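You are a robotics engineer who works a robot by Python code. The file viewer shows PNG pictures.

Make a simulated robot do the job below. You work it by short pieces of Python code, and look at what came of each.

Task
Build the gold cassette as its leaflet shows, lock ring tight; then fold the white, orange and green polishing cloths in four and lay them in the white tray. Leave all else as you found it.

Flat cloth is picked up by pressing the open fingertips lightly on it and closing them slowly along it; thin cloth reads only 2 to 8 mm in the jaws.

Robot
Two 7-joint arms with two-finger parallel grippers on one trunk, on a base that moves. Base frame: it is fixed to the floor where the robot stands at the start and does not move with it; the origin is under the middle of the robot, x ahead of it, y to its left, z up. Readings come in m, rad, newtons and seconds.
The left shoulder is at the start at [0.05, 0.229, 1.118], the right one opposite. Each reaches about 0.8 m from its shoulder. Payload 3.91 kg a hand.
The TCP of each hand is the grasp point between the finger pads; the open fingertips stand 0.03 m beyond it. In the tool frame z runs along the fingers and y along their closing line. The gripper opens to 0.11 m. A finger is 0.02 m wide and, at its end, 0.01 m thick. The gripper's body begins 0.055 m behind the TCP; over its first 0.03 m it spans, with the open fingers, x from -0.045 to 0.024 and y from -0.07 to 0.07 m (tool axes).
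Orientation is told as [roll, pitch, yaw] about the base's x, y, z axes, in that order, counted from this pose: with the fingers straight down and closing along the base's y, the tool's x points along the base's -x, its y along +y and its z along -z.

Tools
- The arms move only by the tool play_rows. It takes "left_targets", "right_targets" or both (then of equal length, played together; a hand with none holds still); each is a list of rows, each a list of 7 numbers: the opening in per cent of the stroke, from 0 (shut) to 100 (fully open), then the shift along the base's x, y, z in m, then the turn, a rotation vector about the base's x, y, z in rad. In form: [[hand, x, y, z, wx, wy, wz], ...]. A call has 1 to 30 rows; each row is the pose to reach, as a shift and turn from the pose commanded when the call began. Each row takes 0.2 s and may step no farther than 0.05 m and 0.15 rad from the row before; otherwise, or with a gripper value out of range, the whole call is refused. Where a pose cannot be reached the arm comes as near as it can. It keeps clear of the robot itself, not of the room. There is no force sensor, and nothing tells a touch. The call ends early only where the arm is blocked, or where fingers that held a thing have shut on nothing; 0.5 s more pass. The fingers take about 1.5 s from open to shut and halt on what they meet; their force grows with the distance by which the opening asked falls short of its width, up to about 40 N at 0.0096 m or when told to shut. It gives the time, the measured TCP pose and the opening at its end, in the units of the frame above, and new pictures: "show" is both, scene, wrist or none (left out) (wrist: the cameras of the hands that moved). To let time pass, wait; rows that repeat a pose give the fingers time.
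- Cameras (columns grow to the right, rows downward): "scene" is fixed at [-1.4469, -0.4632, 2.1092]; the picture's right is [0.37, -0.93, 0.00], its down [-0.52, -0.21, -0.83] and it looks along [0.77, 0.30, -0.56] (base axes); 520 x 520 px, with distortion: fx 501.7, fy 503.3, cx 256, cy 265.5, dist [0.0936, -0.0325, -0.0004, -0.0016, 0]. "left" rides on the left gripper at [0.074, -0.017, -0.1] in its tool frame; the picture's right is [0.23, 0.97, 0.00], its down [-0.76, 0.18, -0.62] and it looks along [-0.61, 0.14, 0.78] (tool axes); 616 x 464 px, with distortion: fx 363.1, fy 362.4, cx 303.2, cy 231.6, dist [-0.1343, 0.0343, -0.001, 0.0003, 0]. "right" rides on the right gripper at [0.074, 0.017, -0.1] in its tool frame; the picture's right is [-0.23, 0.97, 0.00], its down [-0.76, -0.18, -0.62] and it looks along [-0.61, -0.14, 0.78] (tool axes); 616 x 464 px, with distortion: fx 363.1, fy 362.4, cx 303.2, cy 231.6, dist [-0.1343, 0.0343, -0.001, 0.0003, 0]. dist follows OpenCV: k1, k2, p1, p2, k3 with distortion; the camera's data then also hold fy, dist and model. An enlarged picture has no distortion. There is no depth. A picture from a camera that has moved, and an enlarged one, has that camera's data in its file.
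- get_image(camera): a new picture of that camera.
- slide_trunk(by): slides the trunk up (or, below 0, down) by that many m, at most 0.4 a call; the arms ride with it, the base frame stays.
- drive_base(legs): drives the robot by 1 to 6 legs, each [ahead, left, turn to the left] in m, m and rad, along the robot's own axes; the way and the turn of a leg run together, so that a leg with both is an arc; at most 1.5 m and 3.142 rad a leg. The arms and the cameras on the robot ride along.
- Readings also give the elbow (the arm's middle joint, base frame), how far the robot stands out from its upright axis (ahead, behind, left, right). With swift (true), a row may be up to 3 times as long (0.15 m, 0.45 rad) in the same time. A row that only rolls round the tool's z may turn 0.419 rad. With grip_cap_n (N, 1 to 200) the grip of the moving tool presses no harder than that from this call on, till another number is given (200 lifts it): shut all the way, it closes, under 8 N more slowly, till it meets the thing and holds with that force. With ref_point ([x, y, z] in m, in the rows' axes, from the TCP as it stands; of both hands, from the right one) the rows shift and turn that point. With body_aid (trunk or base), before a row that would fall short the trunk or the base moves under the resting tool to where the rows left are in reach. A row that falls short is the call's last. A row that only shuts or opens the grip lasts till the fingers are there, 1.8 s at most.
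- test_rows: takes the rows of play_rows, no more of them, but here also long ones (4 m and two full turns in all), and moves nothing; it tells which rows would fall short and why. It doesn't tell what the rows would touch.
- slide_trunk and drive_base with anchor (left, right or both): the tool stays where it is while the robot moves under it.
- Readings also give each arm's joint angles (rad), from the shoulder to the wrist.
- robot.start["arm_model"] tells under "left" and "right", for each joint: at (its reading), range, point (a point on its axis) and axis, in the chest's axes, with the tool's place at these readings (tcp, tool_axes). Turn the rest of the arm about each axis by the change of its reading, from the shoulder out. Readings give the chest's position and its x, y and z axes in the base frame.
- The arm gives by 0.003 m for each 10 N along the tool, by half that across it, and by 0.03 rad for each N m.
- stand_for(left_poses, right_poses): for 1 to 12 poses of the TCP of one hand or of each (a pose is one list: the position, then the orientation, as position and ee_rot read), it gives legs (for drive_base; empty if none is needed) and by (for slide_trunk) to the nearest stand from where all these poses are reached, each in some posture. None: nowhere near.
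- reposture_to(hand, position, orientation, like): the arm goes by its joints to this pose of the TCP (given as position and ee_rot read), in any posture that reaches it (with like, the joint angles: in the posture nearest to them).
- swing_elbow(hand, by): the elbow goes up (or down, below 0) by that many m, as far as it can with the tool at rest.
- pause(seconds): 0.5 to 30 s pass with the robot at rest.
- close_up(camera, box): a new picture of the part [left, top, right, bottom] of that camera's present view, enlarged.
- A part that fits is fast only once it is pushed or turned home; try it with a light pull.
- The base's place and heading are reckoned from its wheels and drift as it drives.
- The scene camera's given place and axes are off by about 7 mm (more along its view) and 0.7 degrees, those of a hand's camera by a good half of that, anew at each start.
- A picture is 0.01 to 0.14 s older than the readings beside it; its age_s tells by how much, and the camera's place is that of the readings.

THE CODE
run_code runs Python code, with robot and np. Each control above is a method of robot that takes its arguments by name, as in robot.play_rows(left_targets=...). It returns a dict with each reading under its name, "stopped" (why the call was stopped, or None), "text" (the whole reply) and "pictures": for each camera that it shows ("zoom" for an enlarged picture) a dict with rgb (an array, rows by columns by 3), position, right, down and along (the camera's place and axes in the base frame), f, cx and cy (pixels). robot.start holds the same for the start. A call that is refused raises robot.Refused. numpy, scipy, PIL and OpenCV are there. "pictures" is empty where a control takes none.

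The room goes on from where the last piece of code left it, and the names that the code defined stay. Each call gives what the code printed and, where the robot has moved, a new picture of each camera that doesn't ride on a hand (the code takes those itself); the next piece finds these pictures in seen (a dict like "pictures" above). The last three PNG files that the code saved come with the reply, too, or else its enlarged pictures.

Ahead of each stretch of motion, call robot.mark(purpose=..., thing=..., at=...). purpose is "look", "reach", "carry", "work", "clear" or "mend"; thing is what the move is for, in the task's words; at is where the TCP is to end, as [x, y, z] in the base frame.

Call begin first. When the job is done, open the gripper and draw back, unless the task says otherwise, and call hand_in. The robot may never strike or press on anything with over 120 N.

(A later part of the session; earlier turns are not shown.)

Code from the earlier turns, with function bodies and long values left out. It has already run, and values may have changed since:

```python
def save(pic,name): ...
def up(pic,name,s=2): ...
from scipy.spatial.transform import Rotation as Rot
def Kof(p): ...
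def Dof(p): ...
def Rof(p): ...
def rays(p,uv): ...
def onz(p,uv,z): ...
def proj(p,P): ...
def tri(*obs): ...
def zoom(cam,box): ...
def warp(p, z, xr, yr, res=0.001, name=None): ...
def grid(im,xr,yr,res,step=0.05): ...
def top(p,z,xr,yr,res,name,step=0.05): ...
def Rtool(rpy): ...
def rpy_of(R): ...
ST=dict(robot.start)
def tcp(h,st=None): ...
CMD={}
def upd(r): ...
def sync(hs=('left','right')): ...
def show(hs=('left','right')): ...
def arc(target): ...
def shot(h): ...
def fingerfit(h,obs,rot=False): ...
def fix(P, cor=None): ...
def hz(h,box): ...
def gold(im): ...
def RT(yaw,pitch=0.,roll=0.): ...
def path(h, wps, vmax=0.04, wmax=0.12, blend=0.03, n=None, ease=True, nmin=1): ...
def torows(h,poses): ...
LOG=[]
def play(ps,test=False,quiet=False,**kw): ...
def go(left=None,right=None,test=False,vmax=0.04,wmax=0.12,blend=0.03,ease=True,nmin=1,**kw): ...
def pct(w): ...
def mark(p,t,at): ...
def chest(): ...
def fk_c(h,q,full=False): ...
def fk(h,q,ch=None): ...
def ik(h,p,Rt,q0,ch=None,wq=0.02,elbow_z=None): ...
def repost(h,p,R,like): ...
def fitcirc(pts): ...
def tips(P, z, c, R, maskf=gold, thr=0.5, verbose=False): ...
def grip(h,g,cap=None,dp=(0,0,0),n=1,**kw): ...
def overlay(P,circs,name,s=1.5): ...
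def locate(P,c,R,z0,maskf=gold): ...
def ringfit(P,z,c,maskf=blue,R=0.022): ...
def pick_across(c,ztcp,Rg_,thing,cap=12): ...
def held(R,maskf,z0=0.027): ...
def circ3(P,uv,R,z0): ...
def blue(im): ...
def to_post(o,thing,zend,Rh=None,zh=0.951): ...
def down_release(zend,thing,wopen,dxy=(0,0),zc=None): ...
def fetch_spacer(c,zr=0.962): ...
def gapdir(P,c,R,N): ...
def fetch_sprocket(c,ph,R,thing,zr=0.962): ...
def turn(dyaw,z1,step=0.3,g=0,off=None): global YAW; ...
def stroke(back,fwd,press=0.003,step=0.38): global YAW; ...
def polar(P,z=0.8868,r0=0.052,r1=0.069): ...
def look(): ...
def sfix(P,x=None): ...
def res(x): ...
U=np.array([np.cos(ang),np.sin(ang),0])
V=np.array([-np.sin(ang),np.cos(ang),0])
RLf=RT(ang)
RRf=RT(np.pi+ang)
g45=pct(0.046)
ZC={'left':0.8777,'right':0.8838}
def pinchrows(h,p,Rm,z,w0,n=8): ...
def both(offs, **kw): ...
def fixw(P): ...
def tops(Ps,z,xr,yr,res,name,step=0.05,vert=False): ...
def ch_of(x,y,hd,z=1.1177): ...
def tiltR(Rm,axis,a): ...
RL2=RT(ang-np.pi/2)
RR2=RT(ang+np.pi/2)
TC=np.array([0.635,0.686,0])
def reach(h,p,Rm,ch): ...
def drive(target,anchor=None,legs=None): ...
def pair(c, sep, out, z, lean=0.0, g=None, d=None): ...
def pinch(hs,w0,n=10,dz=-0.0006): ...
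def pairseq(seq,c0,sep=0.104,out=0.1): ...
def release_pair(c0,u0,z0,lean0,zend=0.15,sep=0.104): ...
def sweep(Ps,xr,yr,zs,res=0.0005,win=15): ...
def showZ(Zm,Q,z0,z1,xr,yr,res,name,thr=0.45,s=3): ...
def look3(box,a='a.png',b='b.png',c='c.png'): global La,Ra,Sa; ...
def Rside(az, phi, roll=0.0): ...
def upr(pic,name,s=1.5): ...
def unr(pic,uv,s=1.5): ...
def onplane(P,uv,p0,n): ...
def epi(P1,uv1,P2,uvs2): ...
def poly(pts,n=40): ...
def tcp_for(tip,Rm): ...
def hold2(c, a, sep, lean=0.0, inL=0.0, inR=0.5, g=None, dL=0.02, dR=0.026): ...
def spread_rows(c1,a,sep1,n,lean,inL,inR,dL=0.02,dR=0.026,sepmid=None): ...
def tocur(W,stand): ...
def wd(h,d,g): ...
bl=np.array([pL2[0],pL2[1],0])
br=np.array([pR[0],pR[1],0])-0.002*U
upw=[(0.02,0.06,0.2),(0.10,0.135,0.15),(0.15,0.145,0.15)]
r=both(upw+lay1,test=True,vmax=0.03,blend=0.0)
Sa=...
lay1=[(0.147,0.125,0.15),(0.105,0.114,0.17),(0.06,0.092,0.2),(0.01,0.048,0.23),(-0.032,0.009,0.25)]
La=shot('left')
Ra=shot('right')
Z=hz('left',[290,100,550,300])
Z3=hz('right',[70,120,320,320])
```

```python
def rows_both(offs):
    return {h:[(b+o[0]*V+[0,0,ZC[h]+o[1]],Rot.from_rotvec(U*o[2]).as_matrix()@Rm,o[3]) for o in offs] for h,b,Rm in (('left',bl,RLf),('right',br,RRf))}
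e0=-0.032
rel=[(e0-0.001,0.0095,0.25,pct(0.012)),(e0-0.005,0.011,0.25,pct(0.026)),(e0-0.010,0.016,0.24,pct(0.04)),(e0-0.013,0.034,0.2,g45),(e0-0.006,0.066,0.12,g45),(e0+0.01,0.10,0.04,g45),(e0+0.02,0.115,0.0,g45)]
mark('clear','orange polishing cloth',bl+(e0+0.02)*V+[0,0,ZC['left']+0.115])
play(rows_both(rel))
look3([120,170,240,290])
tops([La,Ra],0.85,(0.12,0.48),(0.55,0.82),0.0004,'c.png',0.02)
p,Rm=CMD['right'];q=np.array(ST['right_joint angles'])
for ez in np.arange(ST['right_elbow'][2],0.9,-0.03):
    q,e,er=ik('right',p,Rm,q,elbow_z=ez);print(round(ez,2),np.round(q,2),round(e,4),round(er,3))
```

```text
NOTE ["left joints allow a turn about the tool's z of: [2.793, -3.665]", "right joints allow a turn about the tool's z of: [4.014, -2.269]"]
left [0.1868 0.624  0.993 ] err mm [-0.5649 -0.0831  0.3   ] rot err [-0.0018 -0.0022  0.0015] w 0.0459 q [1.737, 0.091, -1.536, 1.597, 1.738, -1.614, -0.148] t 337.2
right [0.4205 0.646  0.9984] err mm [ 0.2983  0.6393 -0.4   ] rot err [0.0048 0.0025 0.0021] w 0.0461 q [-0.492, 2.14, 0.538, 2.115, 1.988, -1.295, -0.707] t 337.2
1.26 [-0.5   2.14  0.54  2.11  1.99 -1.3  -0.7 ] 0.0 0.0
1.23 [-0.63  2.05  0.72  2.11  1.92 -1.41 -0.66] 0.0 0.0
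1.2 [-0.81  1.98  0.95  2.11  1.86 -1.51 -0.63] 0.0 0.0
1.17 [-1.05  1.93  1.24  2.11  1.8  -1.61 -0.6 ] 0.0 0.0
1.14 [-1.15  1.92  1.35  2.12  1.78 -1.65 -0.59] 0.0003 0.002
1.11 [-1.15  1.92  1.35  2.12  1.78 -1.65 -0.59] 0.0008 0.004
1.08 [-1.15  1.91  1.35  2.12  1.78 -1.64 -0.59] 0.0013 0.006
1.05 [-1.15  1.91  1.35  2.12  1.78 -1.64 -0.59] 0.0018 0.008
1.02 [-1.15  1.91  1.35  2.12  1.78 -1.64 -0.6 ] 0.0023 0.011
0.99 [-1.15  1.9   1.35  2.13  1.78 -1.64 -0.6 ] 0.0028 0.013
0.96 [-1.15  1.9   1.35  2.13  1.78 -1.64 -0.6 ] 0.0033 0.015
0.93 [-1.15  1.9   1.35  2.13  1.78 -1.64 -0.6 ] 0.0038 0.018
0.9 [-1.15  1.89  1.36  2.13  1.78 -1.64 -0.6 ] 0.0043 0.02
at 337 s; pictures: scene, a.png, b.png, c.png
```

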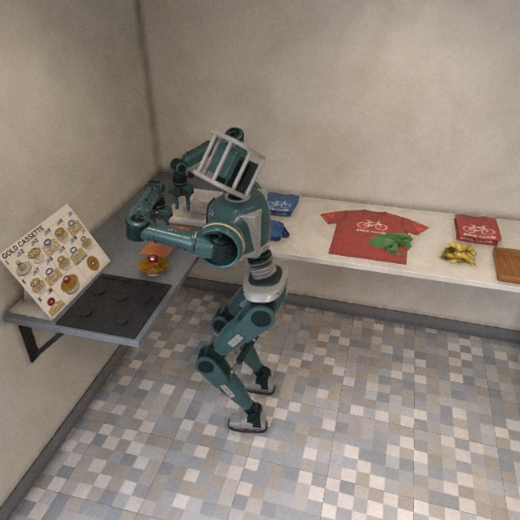

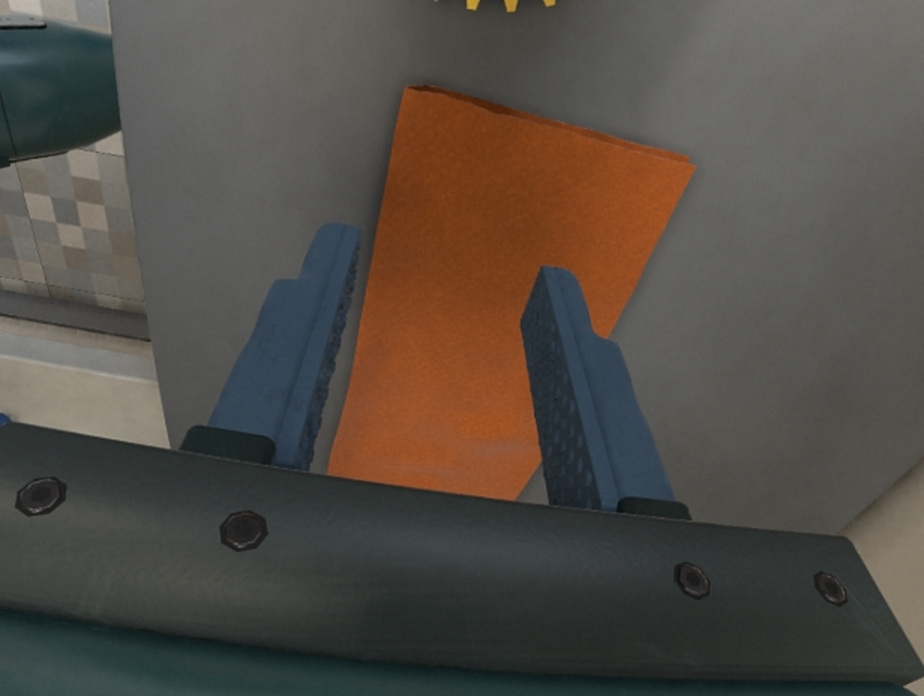

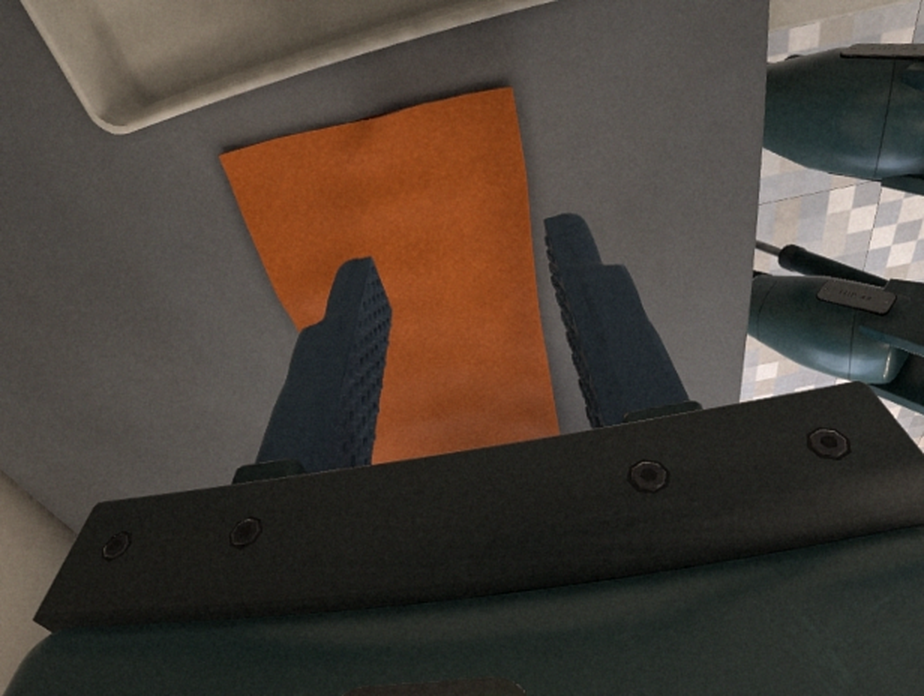

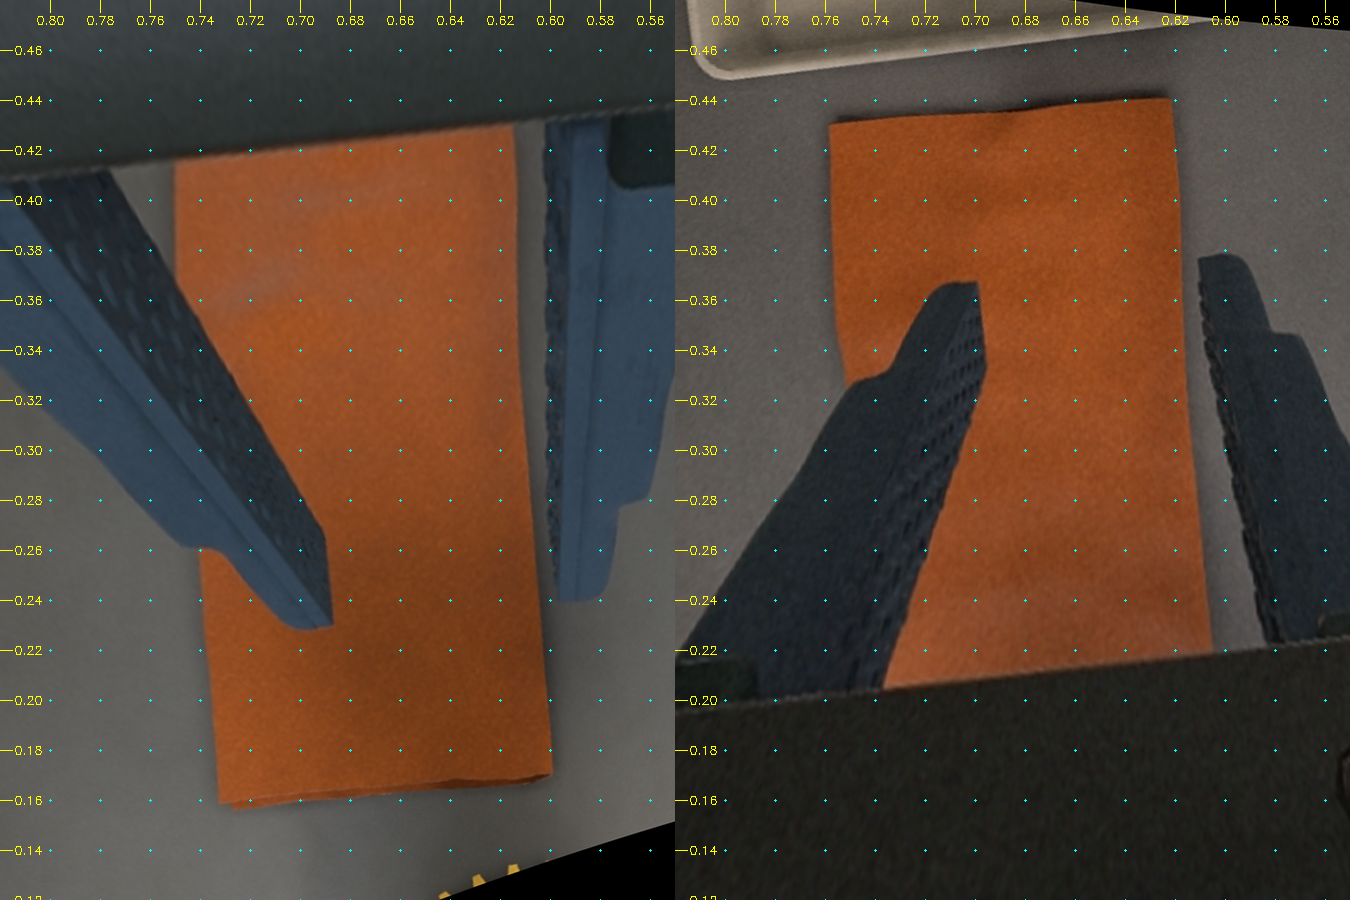

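```python
import re
for t in LOG[-75:]:
    m=re.search(r'right_joint angles: (\[.*?\])',t);c=re.search(r'clock: ([\d.]+)',t);pp=re.search(r'right_position: (\[.*?\])',t);b=re.search(r'heading: (\[.*?\])',t);ml=re.search(r'left_joint angles: (\[.*?\])',t)
    if m and c and 150<float(c.group(1))<245: print(c.group(1),pp.group(1),m.group(1),ml.group(1),b.group(1) if b else '')
print(rpy_of(RL2),rpy_of(RR2))
```

```text
164.8 [0.3812, 0.6591, 0.8862] [1.192, 1.136, -1.248, 1.908, 1.41, -1.593, -0.803] [1.592, -0.04, -1.765, 1.374, 1.627, -1.382, -0.19] [0.1229, 0.1992, 1.694]
166.2 [0.3964, 0.6631, 0.9178] [1.241, 1.164, -1.204, 1.892, 1.466, -1.667, -0.846] [1.637, -0.077, -1.709, 1.333, 1.665, -1.443, -0.197] [0.1229, 0.1992, 1.694]
168.5 [0.401, 0.7219, 1.0441] [1.648, 0.995, -1.307, 1.553, 1.609, -1.894, -0.976] [1.827, -0.22, -1.588, 0.887, 1.812, -1.672, -0.48] [0.1229, 0.1992, 1.694]
173.2 [0.4167, 0.5647, 0.8941] [1.253, 1.623, -1.44, 2.435, 1.204, -1.243, -0.668] [1.735, -0.148, -1.838, 1.803, 1.377, -1.353, 0.391] [0.1229, 0.1992, 1.694]
175.4 [0.4131, 0.6024, 1.0042] [1.47, 1.328, -1.192, 2.086, 1.691, -1.827, -0.775] [1.791, -0.075, -1.573, 1.503, 1.794, -1.567, -0.023] [0.1229, 0.1992, 1.694]
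181.6 [0.3063, 0.55, 0.9936] [1.663, -0.222, -1.431, 1.663, 1.59, -1.62, 0.97] [1.716, 1.185, -1.529, 2.126, 1.805, -1.66, -1.258] [0.2107, 0.2432, 0.746]
183.3 [0.3072, 0.5594, 0.8853] [1.494, -0.234, -1.656, 1.632, 1.408, -1.447, 0.956] [1.477, 1.182, -1.646, 2.157, 1.545, -1.422, -1.246] [0.2107, 0.2432, 0.746]
196.9 [0.3068, 0.5602, 0.8852] [1.492, -0.232, -1.655, 1.63, 1.408, -1.443, 0.949] [1.473, 1.18, -1.642, 2.155, 1.548, -1.424, -1.251] [0.2106, 0.2432, 0.746]
198.3 [0.3076, 0.5602, 0.9239] [1.548, -0.229, -1.574, 1.642, 1.466, -1.51, 0.948] [1.573, 1.192, -1.618, 2.171, 1.644, -1.501, -1.246] [0.2107, 0.2432, 0.746]
200.8 [0.3417, 0.5835, 1.0839] [1.922, -0.237, -1.389, 1.426, 1.752, -1.705, 0.77] [1.834, 1.07, -1.398, 1.948, 1.916, -1.77, -1.272] [0.2106, 0.2432, 0.746]
209.5 [0.7382, 0.6417, 1.0694] [1.862, 0.037, -1.681, 1.047, 1.321, -1.529, -0.019] [1.684, 0.26, -1.391, 0.843, 1.618, -1.251, -1.606] [0.2465, 0.2637, 0.684]
214.1 [0.5946, 0.6275, 0.8997] [1.623, -0.028, -1.775, 1.388, 1.265, -1.454, 0.454] [1.45, 0.717, -1.55, 1.553, 1.484, -1.11, -1.339] [0.2465, 0.2637, 0.684]
216.8 [0.6451, 0.6194, 1.0369] [1.756, 0.086, -1.496, 1.159, 1.618, -1.637, 0.087] [1.728, 0.314, -1.515, 0.885, 1.719, -1.669, -1.564] [0.2464, 0.2637, 0.684]
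220.8 [0.6842, -0.0407, 1.0005] [1.504, 2.321, -1.281, 2.218, 1.758, -1.735, 0.0] [1.724, 0.316, -1.515, 0.888, 1.717, -1.665, -1.562] [0.2464, 0.2637, 0.684]
223.2 [0.7154, -0.0219, 0.9148] [1.426, 2.201, -1.552, 2.18, 1.585, -1.443, 1.223] [1.726, 0.314, -1.515, 0.887, 1.717, -1.667, -1.562] [0.2464, 0.2637, 0.684]
224.6 [0.7175, -0.0247, 0.864] [1.389, 2.164, -1.696, 2.149, 1.504, -1.285, 1.229] [1.733, 0.311, -1.513, 0.88, 1.721, -1.674, -1.564] [0.2465, 0.2637, 0.684]
230.9 [0.7174, -0.0248, 0.864] [1.389, 2.164, -1.698, 2.149, 1.504, -1.285, 1.229] [1.733, 0.312, -1.513, 0.88, 1.721, -1.674, -1.564] [0.2464, 0.2637, 0.684]
233.8 [0.6634, -0.0208, 0.835] [1.384, 2.279, -1.852, 2.304, 1.367, -1.169, 2.178] [1.733, 0.311, -1.513, 0.88, 1.721, -1.676, -1.564] [0.2464, 0.2636, 0.684]
235.7 [0.6634, -0.0205, 0.836] [1.379, 2.278, -1.843, 2.306, 1.374, -1.176, 2.178] [1.735, 0.311, -1.513, 0.88, 1.721, -1.676, -1.564] [0.2464, 0.2637, 0.684]
237.8 [0.6834, -0.0111, 0.9834] [1.412, 2.288, -1.276, 2.29, 1.763, -1.632, 2.15] [1.731, 0.312, -1.513, 0.881, 1.719, -1.672, -1.564] [0.2465, 0.2637, 0.684]
241.4 [0.7293, 0.0999, 1.2504] [0.557, 2.248, 0.119, 1.881, 2.128, -1.796, 0.93] [1.733, 0.311, -1.513, 0.881, 1.721, -1.674, -1.564] [0.2465, 0.2637, 0.684]
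[ 0.      0.     -1.4713] [0.     0.     1.6703]
at 337 s; pictures: none, as the robot has not moved
```

```python
C2=np.array([0.300,0.6765,0])
qR=[1.494,-0.234,-1.656,1.632,1.408,-1.447,0.956];qL=[1.477,1.182,-1.646,2.157,1.545,-1.422,-1.246]
for S in [(0.2042,0.2259,101.1),(0.248,0.268,39),(0.245,0.275,44),(0.24,0.28,48),(0.25,0.285,50)]:
    ch=ch_of(S[0],S[1],np.radians(S[2]),1.115);print(S)
    for nm,W in (('hover',pair(C2,0.1,0.1,0.11)),('pinch',pair(C2,0.1,0.1,0.0)),('far',pair(TC+0.115*U,0.1,0.1,0.19,-0.55)),('far2',pair(TC+0.14*U,0.1,0.1,0.16,-0.55)),('end',pair(TC-0.033*U,0.1,0.1,0.03,-0.38))):
        o=[]
        for h,q0 in (('left',qL),('right',qR)):
            q,e,er=ik(h,W[h][0],W[h][1],q0,ch);o.append((np.round(q,2).tolist(),round(e,3),round(reach(h,W[h][0],W[h][1],ch),3)))
        print('  ',nm,*o)
```

```text
(0.2042, 0.2259, 101.1)
   hover ([1.71, -0.4, -1.57, 0.68, 1.77, -1.63, -2.14], np.float64(0.013), np.float64(0.613)) ([1.71, 0.89, -1.48, 2.19, 1.66, -1.66, 1.4], np.float64(0.0), np.float64(0.315))
   pinch ([1.46, -0.4, -1.57, 0.68, 1.55, -1.51, -2.15], np.float64(0.013), np.float64(0.612)) ([1.51, 0.89, -1.66, 2.21, 1.36, -1.47, 1.43], np.float64(0.0), np.float64(0.311))
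   far ([1.67, -0.4, -1.57, 1.08, 1.81, -0.5, -1.78], np.float64(0.242), np.float64(0.85)) ([1.7, 1.72, -1.3, 1.9, 1.08, -1.94, 0.03], np.float64(0.0), np.float64(0.388))
   far2 ([1.58, -0.4, -1.57, 1.09, 1.71, -0.47, -1.76], np.float64(0.265), np.float64(0.868)) ([1.62, 1.77, -1.34, 1.86, 1.07, -1.8, 0.01], np.float64(0.0), np.float64(0.397))
   end ([1.37, -0.4, -1.57, 1.0, 1.53, -0.75, -1.87], np.float64(0.138), np.float64(0.75)) ([1.5, 1.64, -1.61, 2.23, 1.15, -1.65, 0.67], np.float64(0.0), np.float64(0.306))
(0.248, 0.268, 39)
   hover ([1.68, 1.44, -1.47, 2.19, 1.81, -1.72, -1.38], np.float64(0.0), np.float64(0.316)) ([1.88, -0.4, -1.57, 1.42, 1.79, -1.38, 0.83], np.float64(0.011), np.float64(0.504))
   pinch ([1.48, 1.45, -1.65, 2.2, 1.56, -1.42, -1.41], np.float64(0.0), np.float64(0.313)) ([1.37, -0.4, -1.57, 1.44, 1.3, -1.51, 0.85], np.float64(0.011), np.float64(0.502))
   far ([1.71, 0.26, -1.43, 0.86, 1.65, -1.24, -1.58], np.float64(0.0), np.float64(0.571)) ([1.88, 0.03, -1.7, 1.04, 1.34, -1.53, -0.02], np.float64(0.0), np.float64(0.549))
   far2 ([1.66, 0.16, -1.44, 0.68, 1.65, -1.19, -1.67], np.float64(0.0), np.float64(0.589)) ([1.82, 0.04, -1.73, 0.99, 1.32, -1.46, -0.06], np.float64(0.0), np.float64(0.556))
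   end ([1.47, 0.72, -1.54, 1.57, 1.49, -1.15, -1.32], np.float64(0.0), np.float64(0.46)) ([1.66, -0.02, -1.77, 1.4, 1.31, -1.46, 0.45], np.float64(0.0), np.float64(0.492))
(0.245, 0.275, 44)
   hover ([1.69, 1.28, -1.49, 2.14, 1.81, -1.7, -1.36], np.float64(0.0), np.float64(0.328)) ([1.67, -0.37, -1.43, 1.44, 1.57, -1.62, 0.92], np.float64(0.0), np.float64(0.484))
   pinch ([1.48, 1.29, -1.64, 2.15, 1.56, -1.43, -1.39], np.float64(0.0), np.float64(0.326)) ([1.49, -0.37, -1.65, 1.46, 1.42, -1.46, 0.94], np.float64(0.0), np.float64(0.481))
   far ([1.71, 0.07, -1.42, 0.66, 1.67, -1.24, -1.68], np.float64(0.0), np.float64(0.591)) ([1.89, 0.2, -1.71, 1.21, 1.34, -1.56, 0.05], np.float64(0.0), np.float64(0.524))
   far2 ([1.68, -0.11, -1.42, 0.34, 1.71, -1.21, -1.84], np.float64(0.0), np.float64(0.609)) ([1.84, 0.21, -1.75, 1.17, 1.31, -1.49, 0.02], np.float64(0.0), np.float64(0.531))
   end ([1.47, 0.56, -1.54, 1.47, 1.5, -1.16, -1.35], np.float64(0.0), np.float64(0.478)) ([1.68, 0.12, -1.78, 1.53, 1.3, -1.47, 0.52], np.float64(0.0), np.float64(0.468))
(0.24, 0.28, 48)
   hover ([1.69, 1.15, -1.5, 2.09, 1.8, -1.68, -1.35], np.float64(0.0), np.float64(0.342)) ([1.67, -0.28, -1.43, 1.53, 1.58, -1.63, 0.98], np.float64(0.0), np.float64(0.467))
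   pinch ([1.49, 1.15, -1.64, 2.09, 1.57, -1.44, -1.37], np.float64(0.0), np.float64(0.34)) ([1.5, -0.27, -1.65, 1.55, 1.42, -1.46, 1.0], np.float64(0.0), np.float64(0.464))
   far ([1.73, -0.16, -1.41, 0.34, 1.72, -1.25, -1.84], np.float64(0.0), np.float64(0.608)) ([1.91, 0.33, -1.72, 1.32, 1.33, -1.58, 0.1], np.float64(0.0), np.float64(0.506))
   far2 ([1.69, -0.28, -1.41, 0.14, 1.73, -1.18, -1.94], np.float64(0.009), np.float64(0.627)) ([1.86, 0.35, -1.76, 1.28, 1.3, -1.51, 0.07], np.float64(0.0), np.float64(0.513))
   end ([1.48, 0.43, -1.53, 1.38, 1.51, -1.16, -1.39], np.float64(0.0), np.float64(0.496)) ([1.68, 0.23, -1.79, 1.63, 1.29, -1.49, 0.57], np.float64(0.0), np.float64(0.448))
(0.25, 0.285, 50)
   hover ([1.69, 1.13, -1.5, 2.09, 1.81, -1.68, -1.35], np.float64(0.0), np.float64(0.34)) ([1.67, -0.26, -1.43, 1.57, 1.58, -1.63, 1.04], np.float64(0.0), np.float64(0.46))
   pinch ([1.49, 1.13, -1.64, 2.1, 1.56, -1.44, -1.38], np.float64(0.0), np.float64(0.338)) ([1.5, -0.26, -1.65, 1.58, 1.41, -1.46, 1.06], np.float64(0.0), np.float64(0.457))
   far ([1.73, -0.16, -1.41, 0.42, 1.71, -1.25, -1.8], np.float64(0.0), np.float64(0.605)) ([1.92, 0.4, -1.72, 1.41, 1.33, -1.61, 0.15], np.float64(0.0), np.float64(0.49))
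   far2 ([1.69, -0.31, -1.41, 0.14, 1.74, -1.19, -1.94], np.float64(0.007), np.float64(0.624)) ([1.87, 0.42, -1.76, 1.38, 1.3, -1.54, 0.13], np.float64(0.0), np.float64(0.496))
   end ([1.48, 0.41, -1.54, 1.4, 1.51, -1.16, -1.38], np.float64(0.0), np.float64(0.493)) ([1.69, 0.27, -1.8, 1.69, 1.29, -1.51, 0.63], np.float64(0.0), np.float64(0.434))
at 337 s; pictures: none, as the robot has not moved
```

```python
Wh=pair(C2-0.028*V,0.115,0.1,0.12,g=g45)
qn,e,er=ik('right',Wh['right'][0],Wh['right'][1],[1.71,0.89,-1.48,2.19,1.66,-1.66,1.4]);print(np.round(qn,2),e)
q0=np.array(ST['right_joint angles'])
for t in np.linspace(0,1,9):
    o=fk('right',q0+(qn-q0)*t);print(round(t,2),np.round(o[0],3),np.round(o[1][:,2],2))
r=go(left=[Wh['left']],test=True)
print(Wh['left'][0],Wh['right'][0])
```

```text
[ 1.75  0.91 -1.45  2.31  1.73 -1.68  1.5 ] 3.5697378705930826e-06
0.0 [0.421 0.646 0.999] [-0.    0.01 -1.  ]
0.12 [0.468 0.638 1.005] [-0.05  0.03 -1.  ]
0.25 [0.487 0.626 0.997] [-0.14  0.04 -0.99]
0.38 [0.477 0.617 0.984] [-0.24  0.02 -0.97]
0.5 [0.444 0.612 0.975] [-0.32 -0.01 -0.95]
0.62 [0.401 0.608 0.975] [-0.34 -0.04 -0.94]
0.75 [0.357 0.602 0.982] [-0.3  -0.05 -0.95]
0.88 [0.324 0.594 0.992] [-0.18 -0.01 -0.98]
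1.0 [0.308 0.589 1.004] [-0.01  0.1  -1.  ]
left hand would fall short: row 14, 15 (row 14: joint 2 at its end (1 is at the shoulder); short by 0.008 m and 0.087 rad; no clear posture reaches the last pose from here; it does with the base 0.1 m ahead and 0.0 to the left; it does with the tool turned by [0.262, 0.017, 0.0] rad about the base axes; with body_aid the robot looks for a place from which the rows are in reach)
[0.2968 0.7088 0.9976] [0.3078 0.5889 1.0037]
at 337 s; pictures: scene
```

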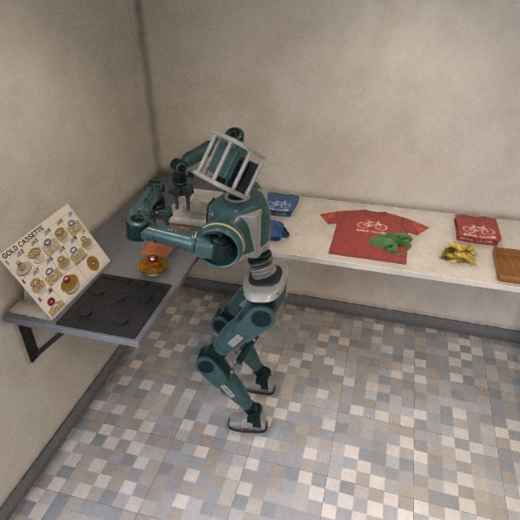

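```python
pl1=np.array([0.255,0.722,1.0]);Rl1=RT(np.radians(-75))
r=go(left=[(pl1,Rl1,g45)],test=True)
pr1=np.array([0.335,0.598,1.005])
qn,e,er=ik('right',pr1,Wh['right'][1],[1.71,0.89,-1.48,2.19,1.66,-1.66,1.4]);print(np.round(qn,2),e)
if 'every row' in r['text']:
    mark('reach','orange polishing cloth',pl1)
    go(left=[(pl1,Rl1,g45)],wmax=0.14)
    mark('reach','orange polishing cloth',pr1)
    repost('right',pr1,Wh['right'][1],qn)
```

```text
every row is in reach
[ 1.74  1.01 -1.45  2.31  1.72 -1.69  1.4 ] 3.183671445084687e-06
NOTE ["left joints allow a turn about the tool's z of: [1.047, -4.887]"]
left [0.2547 0.7222 1.0003] err mm [-0.3  0.2  0.3] rot err [-0.0019 -0.0046  0.002 ] w 0.0459 q [1.7, -0.298, -1.487, 0.845, 1.637, -1.684, -1.916] t 340.0
right [0.3356 0.5979 1.0052] [-0.002 -0.096  1.672] w 0.0461 q [1.688, 1.009, -1.386, 2.307, 1.714, -1.723, 1.398] el [0.6311, 0.5438, 1.14]
t 345.3 base [0.2042, 0.2258, 1.765] chest [0.2023, 0.2264, 1.1151] stopped None
at 345 s; pictures: scene
```

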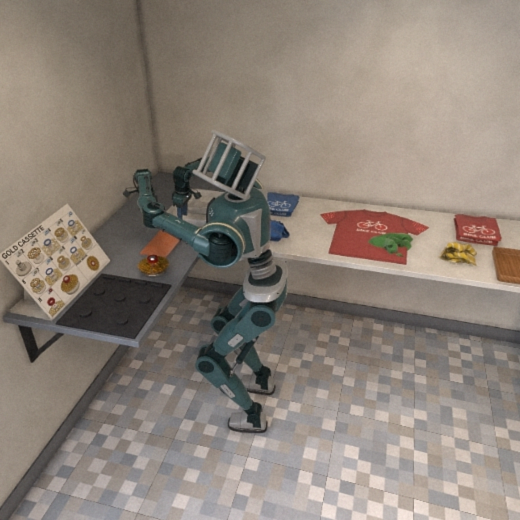

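```python
S2=(0.253,0.28,np.radians(45))
mark('reach','orange polishing cloth',pr1)
drive(S2,anchor='both')
DR=np.array([-0.001,0.0005,0.005])
look3([120,170,240,290])
tops([La,Ra],0.85,(0.12,0.48),(0.55,0.82),0.0004,'c.png',0.02)
```

```text
[[0.06878265899758532, -0.03216515022397831, -0.9796018366025516]] []
left [0.2436 0.7224 1.0007] [ 0.001  0.    -1.29 ] w 0.0459 q [1.721, 1.405, -1.431, 2.297, 1.782, -1.766, -1.182] el [-0.0498, 0.7349, 1.1278]
right [0.3266 0.5995 1.005 ] [-0.002 -0.101  1.691] w 0.0461 q [1.714, -0.232, -1.424, 1.634, 1.632, -1.621, 0.991] el [0.5881, 0.4321, 1.16]
t 353.6 base [0.2477, 0.2823, 0.801] chest [0.2501, 0.2802, 1.1146] stopped None
at 354 s; pictures: scene, a.png, b.png, c.png
```

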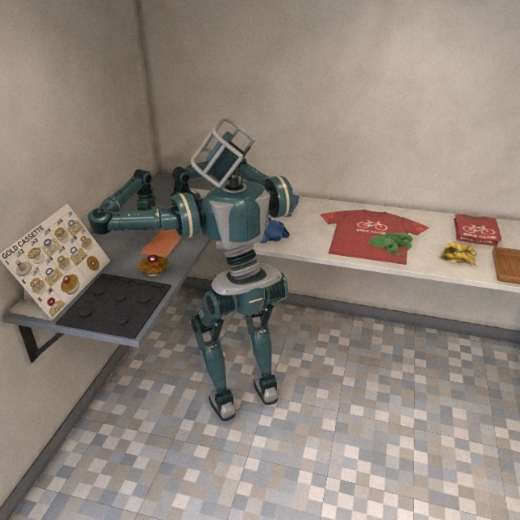

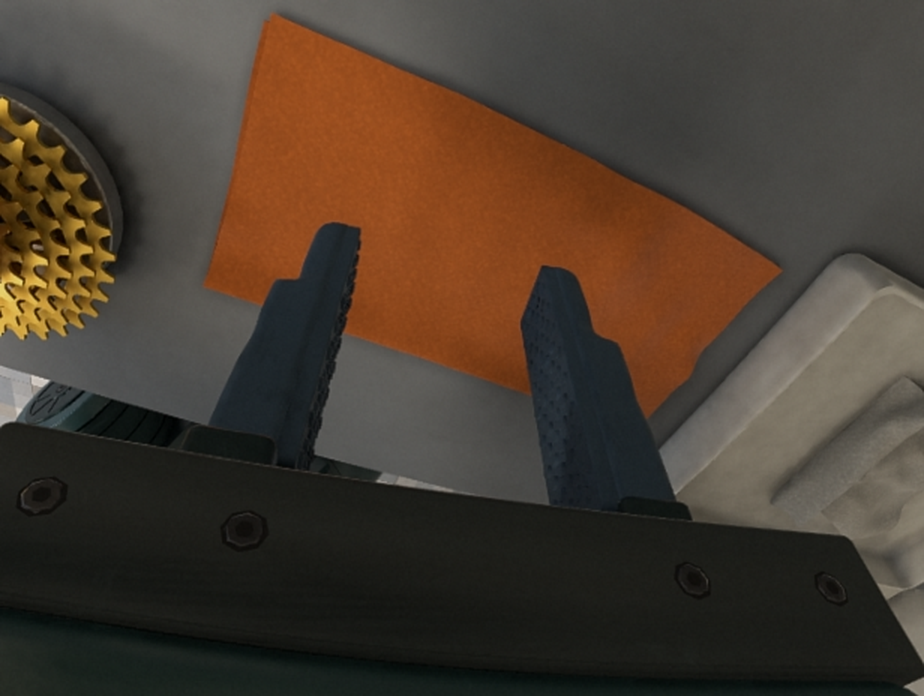

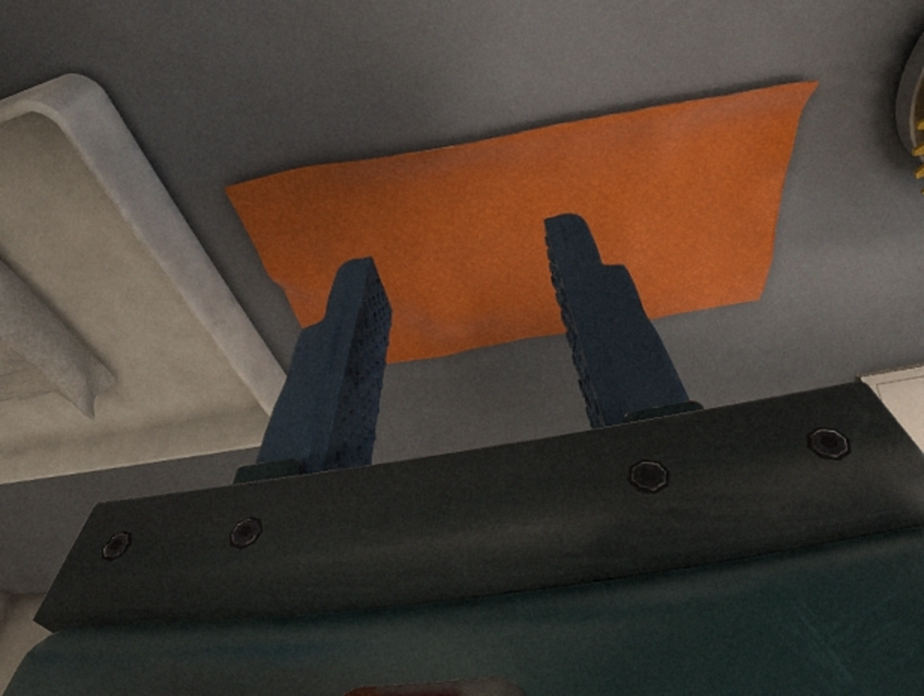

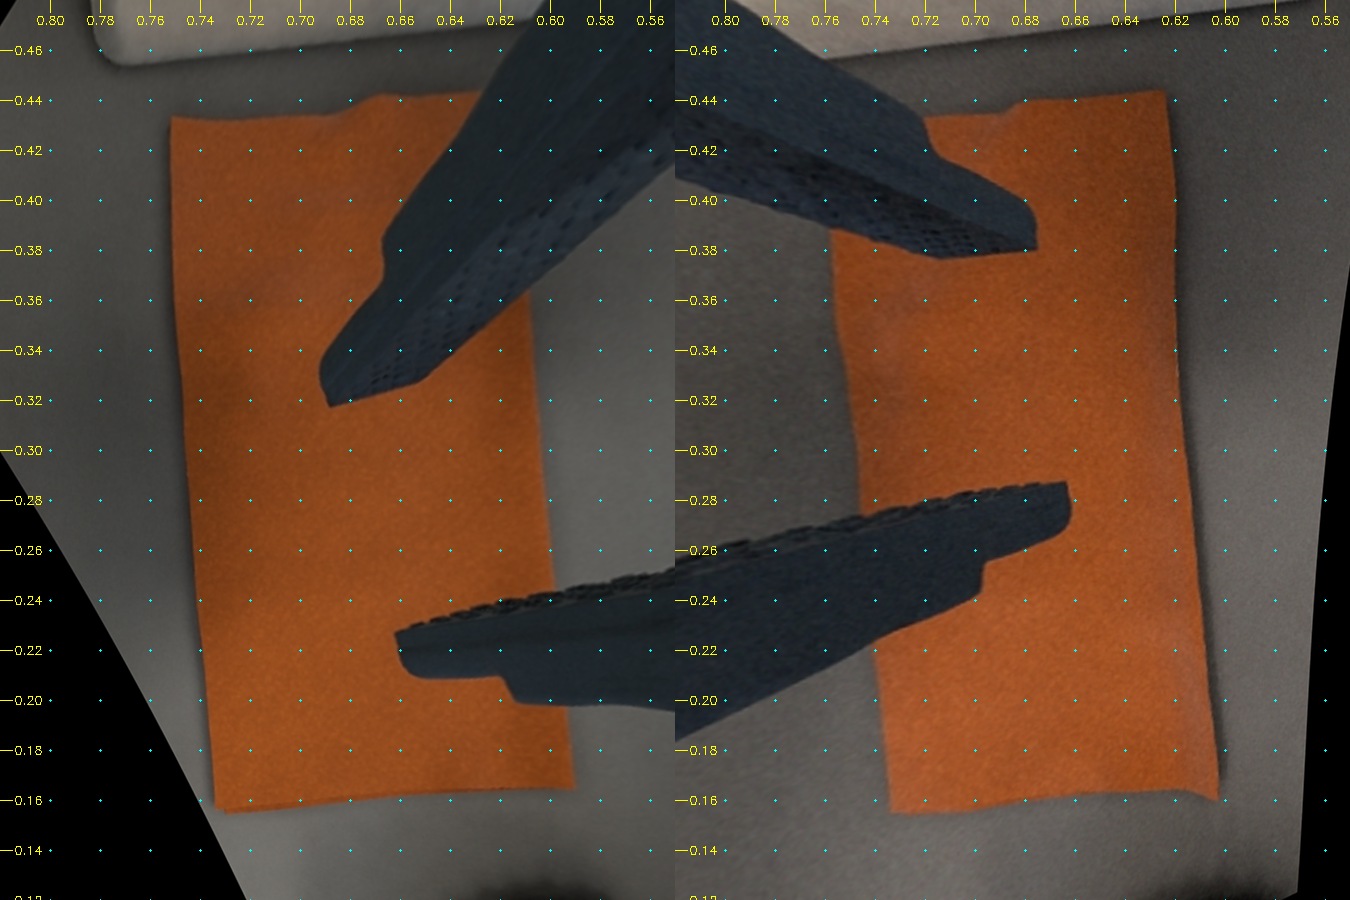

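```python
C2=np.array([0.2985,0.6755,0]);SEP=0.1
Lw,Rw=pairseq([(0,0.045,0,g45),(0,0.012,0,g45),(0,0.0,0,g45)],C2,sep=SEP)
r=go(Lw,Rw,test=True,vmax=0.03)
if 'every row' in r['text']:
    mark('reach','orange polishing cloth',Lw[-1][0])
    go(Lw,Rw,vmax=0.025,blend=0.015)
    look3([120,170,240,290])
```

```text
every row is in reach
NOTE ["left joints allow a turn about the tool's z of: [1.571, -4.363]", "right joints allow a turn about the tool's z of: [2.094, -4.014]"]
left [0.2933 0.7279 0.8798] err mm [ 0.0635 -0.333   2.2499] rot err [ 0.0042 -0.0016  0.0025] w 0.0459 q [1.426, 1.248, -1.578, 2.154, 1.548, -1.456, -1.374] t 355.6
right [0.3026 0.6236 0.885 ] err mm [-0.1635  0.333   1.3499] rot err [-0.     -0.      0.0017] w 0.046 q [1.525, -0.34, -1.672, 1.506, 1.449, -1.428, 0.995] t 355.6
at 356 s; pictures: scene, a.png, b.png, c.png
```

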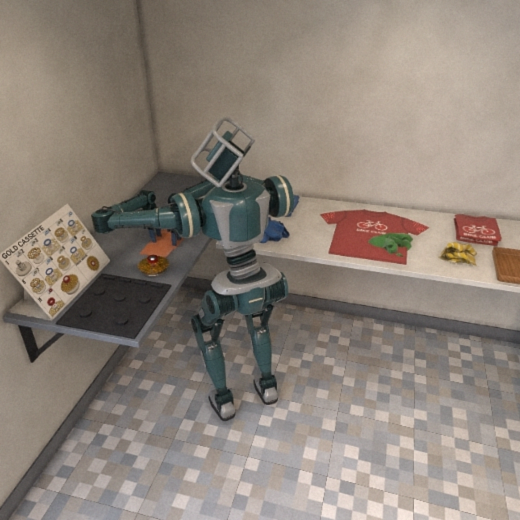

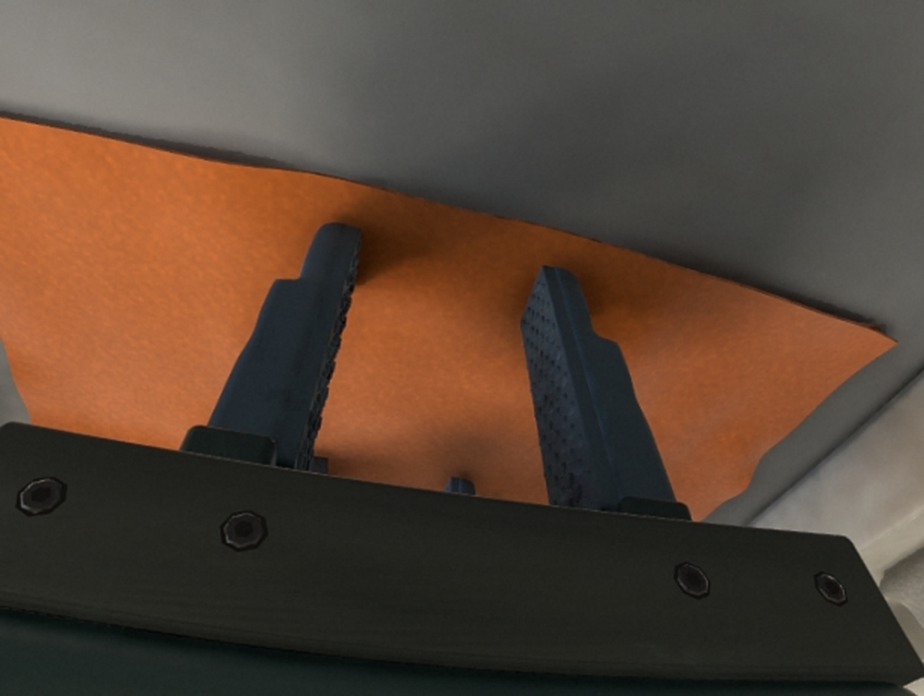

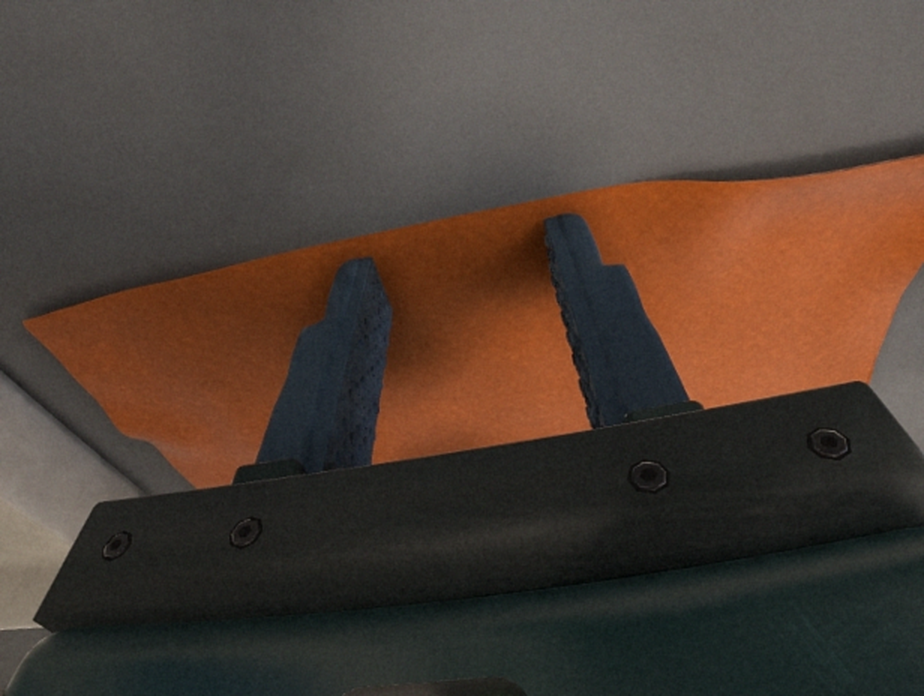

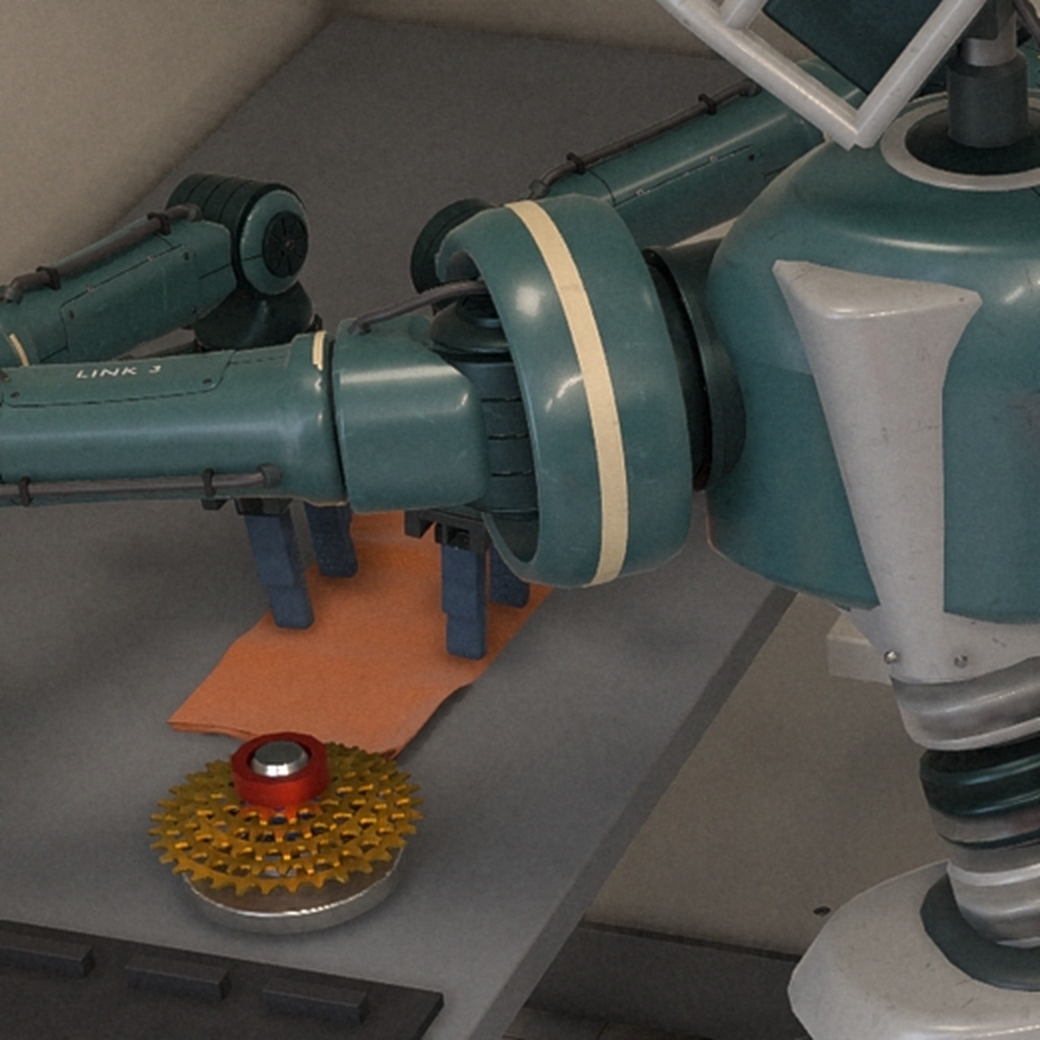

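```python
mark('work','orange polishing cloth',CMD['left'][0])
play({h:[(CMD[h][0]+[0,0,-0.0002],CMD[h][1],pct(w)) for w in (0.023,0.0)] for h in ('left','right')})
Lw,Rw=pairseq([(0.003,0.045,0,0)],C2,sep=SEP)
go(Lw,Rw,vmax=0.025)
look3([130,190,210,270])
```

```text
NOTE ["left joints allow a turn about the tool's z of: [1.571, -4.363]", "right joints allow a turn about the tool's z of: [2.094, -4.014]"]
left [0.2946 0.7281 0.8796] err mm [ 1.3635 -0.133   2.2499] rot err [ 0.0043 -0.0026 -0.0014] w 0.0044 q [1.424, 1.248, -1.574, 2.152, 1.55, -1.456, -1.379] t 358.1
right [0.3026 0.6232 0.8851] err mm [-0.1635 -0.067   1.6499] rot err [ 0.005   0.0005 -0.0003] w 0.0032 q [1.525, -0.339, -1.67, 1.513, 1.445, -1.426, 1.0] t 358.1
NOTE ["left joints allow a turn about the tool's z of: [1.571, -4.363]", "right joints allow a turn about the tool's z of: [1.92, -3.84]"]
left [0.2963 0.7283 0.9227] err mm [ 0.0783 -0.2309  0.1499] rot err [-0.0012  0.0019  0.0001] w 0.0044 q [1.496, 1.244, -1.501, 2.157, 1.649, -1.564, -1.365] t 359.4
right [0.3063 0.6236 0.929 ] err mm [0.5514 0.035  0.3499] rot err [ 0.003   0.0003 -0.0003] w 0.0032 q [1.588, -0.325, -1.578, 1.527, 1.503, -1.503, 0.99] t 359.4
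at 359 s; pictures: scene, a.png, b.png, c.png
```

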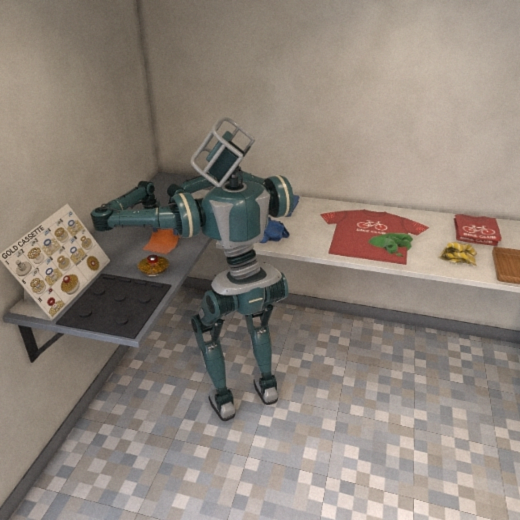

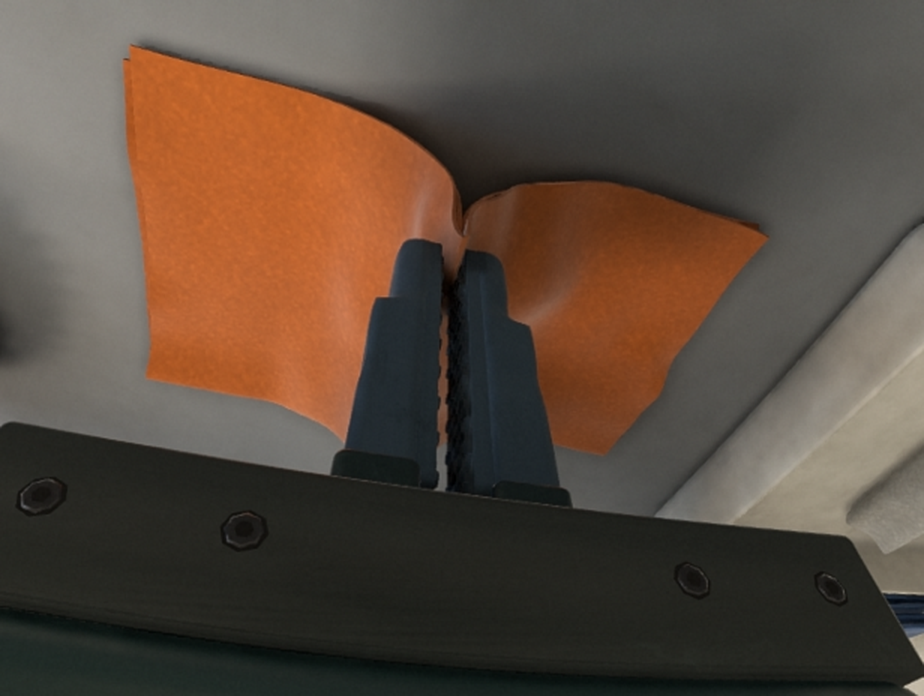

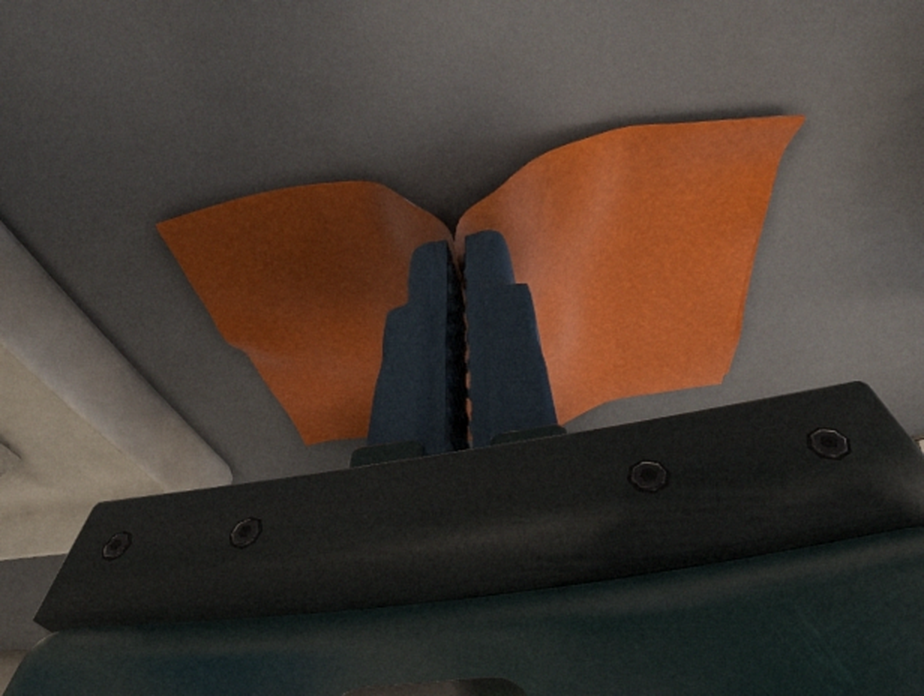

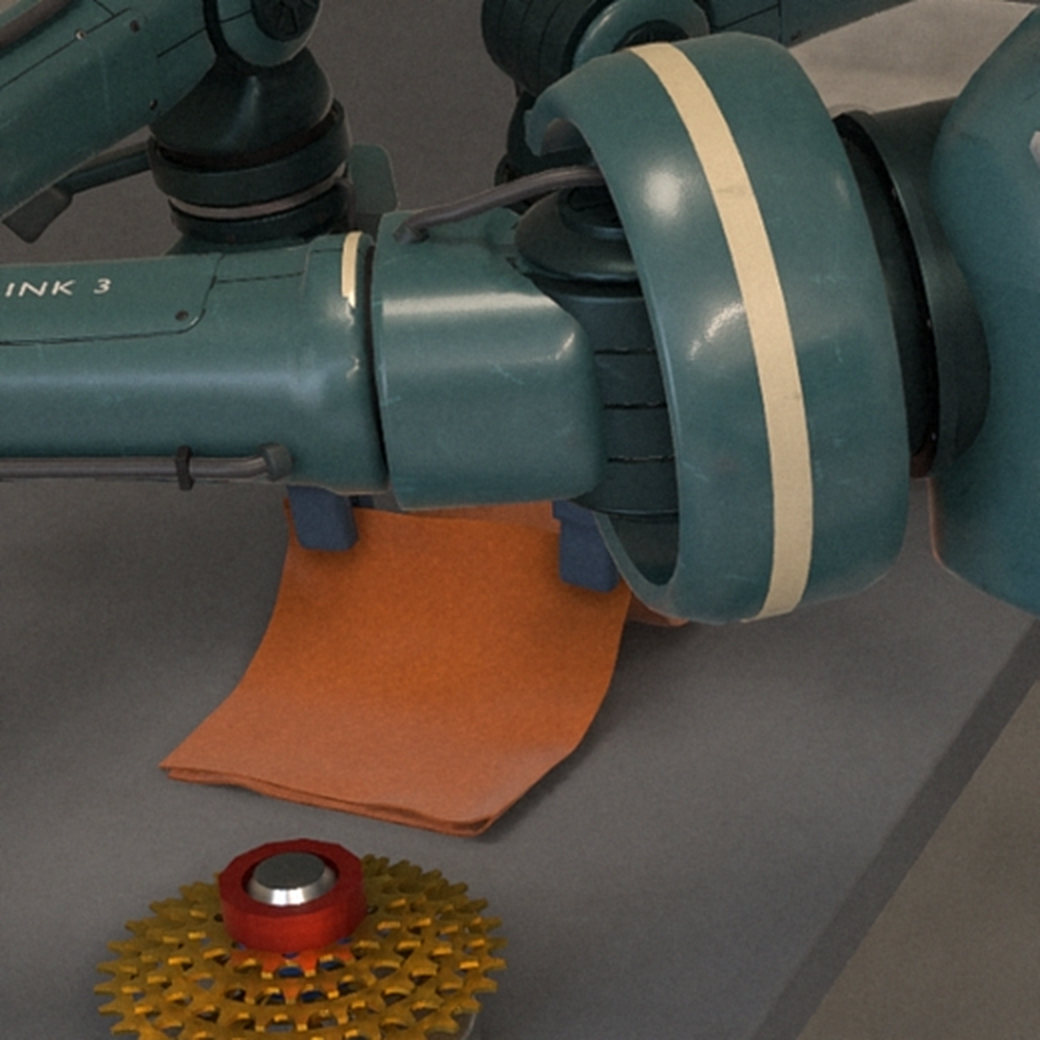

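```python
L1_,R1_=pairseq([(0.01,0.12,0,0),(0.06,0.195,-0.1,0)],C2,sep=SEP)
L2_,R2_=pairseq([(-0.12,0.21,-0.3,0),(0.04,0.205,-0.48,0),(0.10,0.19,-0.55,0)],TC,sep=SEP)
r=go(L1_+L2_,R1_+R2_,test=True,vmax=0.035)
if 'every row' in r['text']:
    mark('carry','orange polishing cloth',L2_[-1][0])
    go(L1_+L2_,R1_+R2_,vmax=0.033,blend=0.04)
    look3([150,150,240,240])
```

```text
every row is in reach
NOTE ["left joints allow a turn about the tool's z of: [1.396, -4.538]", "right joints allow a turn about the tool's z of: [3.142, -3.142]"]
left [0.714  0.7471 1.063 ] err mm [ 0.283  -0.0153 -0.148 ] rot err [-0.001   0.0042 -0.0007] w 0.0042 q [1.695, 0.094, -1.375, 0.78, 1.623, -1.26, -1.618] t 363.6
right [0.7238 0.6422 1.0692] err mm [ 0.5561  0.0506 -0.048 ] rot err [-0.0008 -0.0029 -0.0019] w 0.0032 q [1.925, 0.267, -1.728, 1.342, 1.354, -1.59, 0.15] t 363.6
at 364 s; pictures: scene, a.png, b.png, c.png
```

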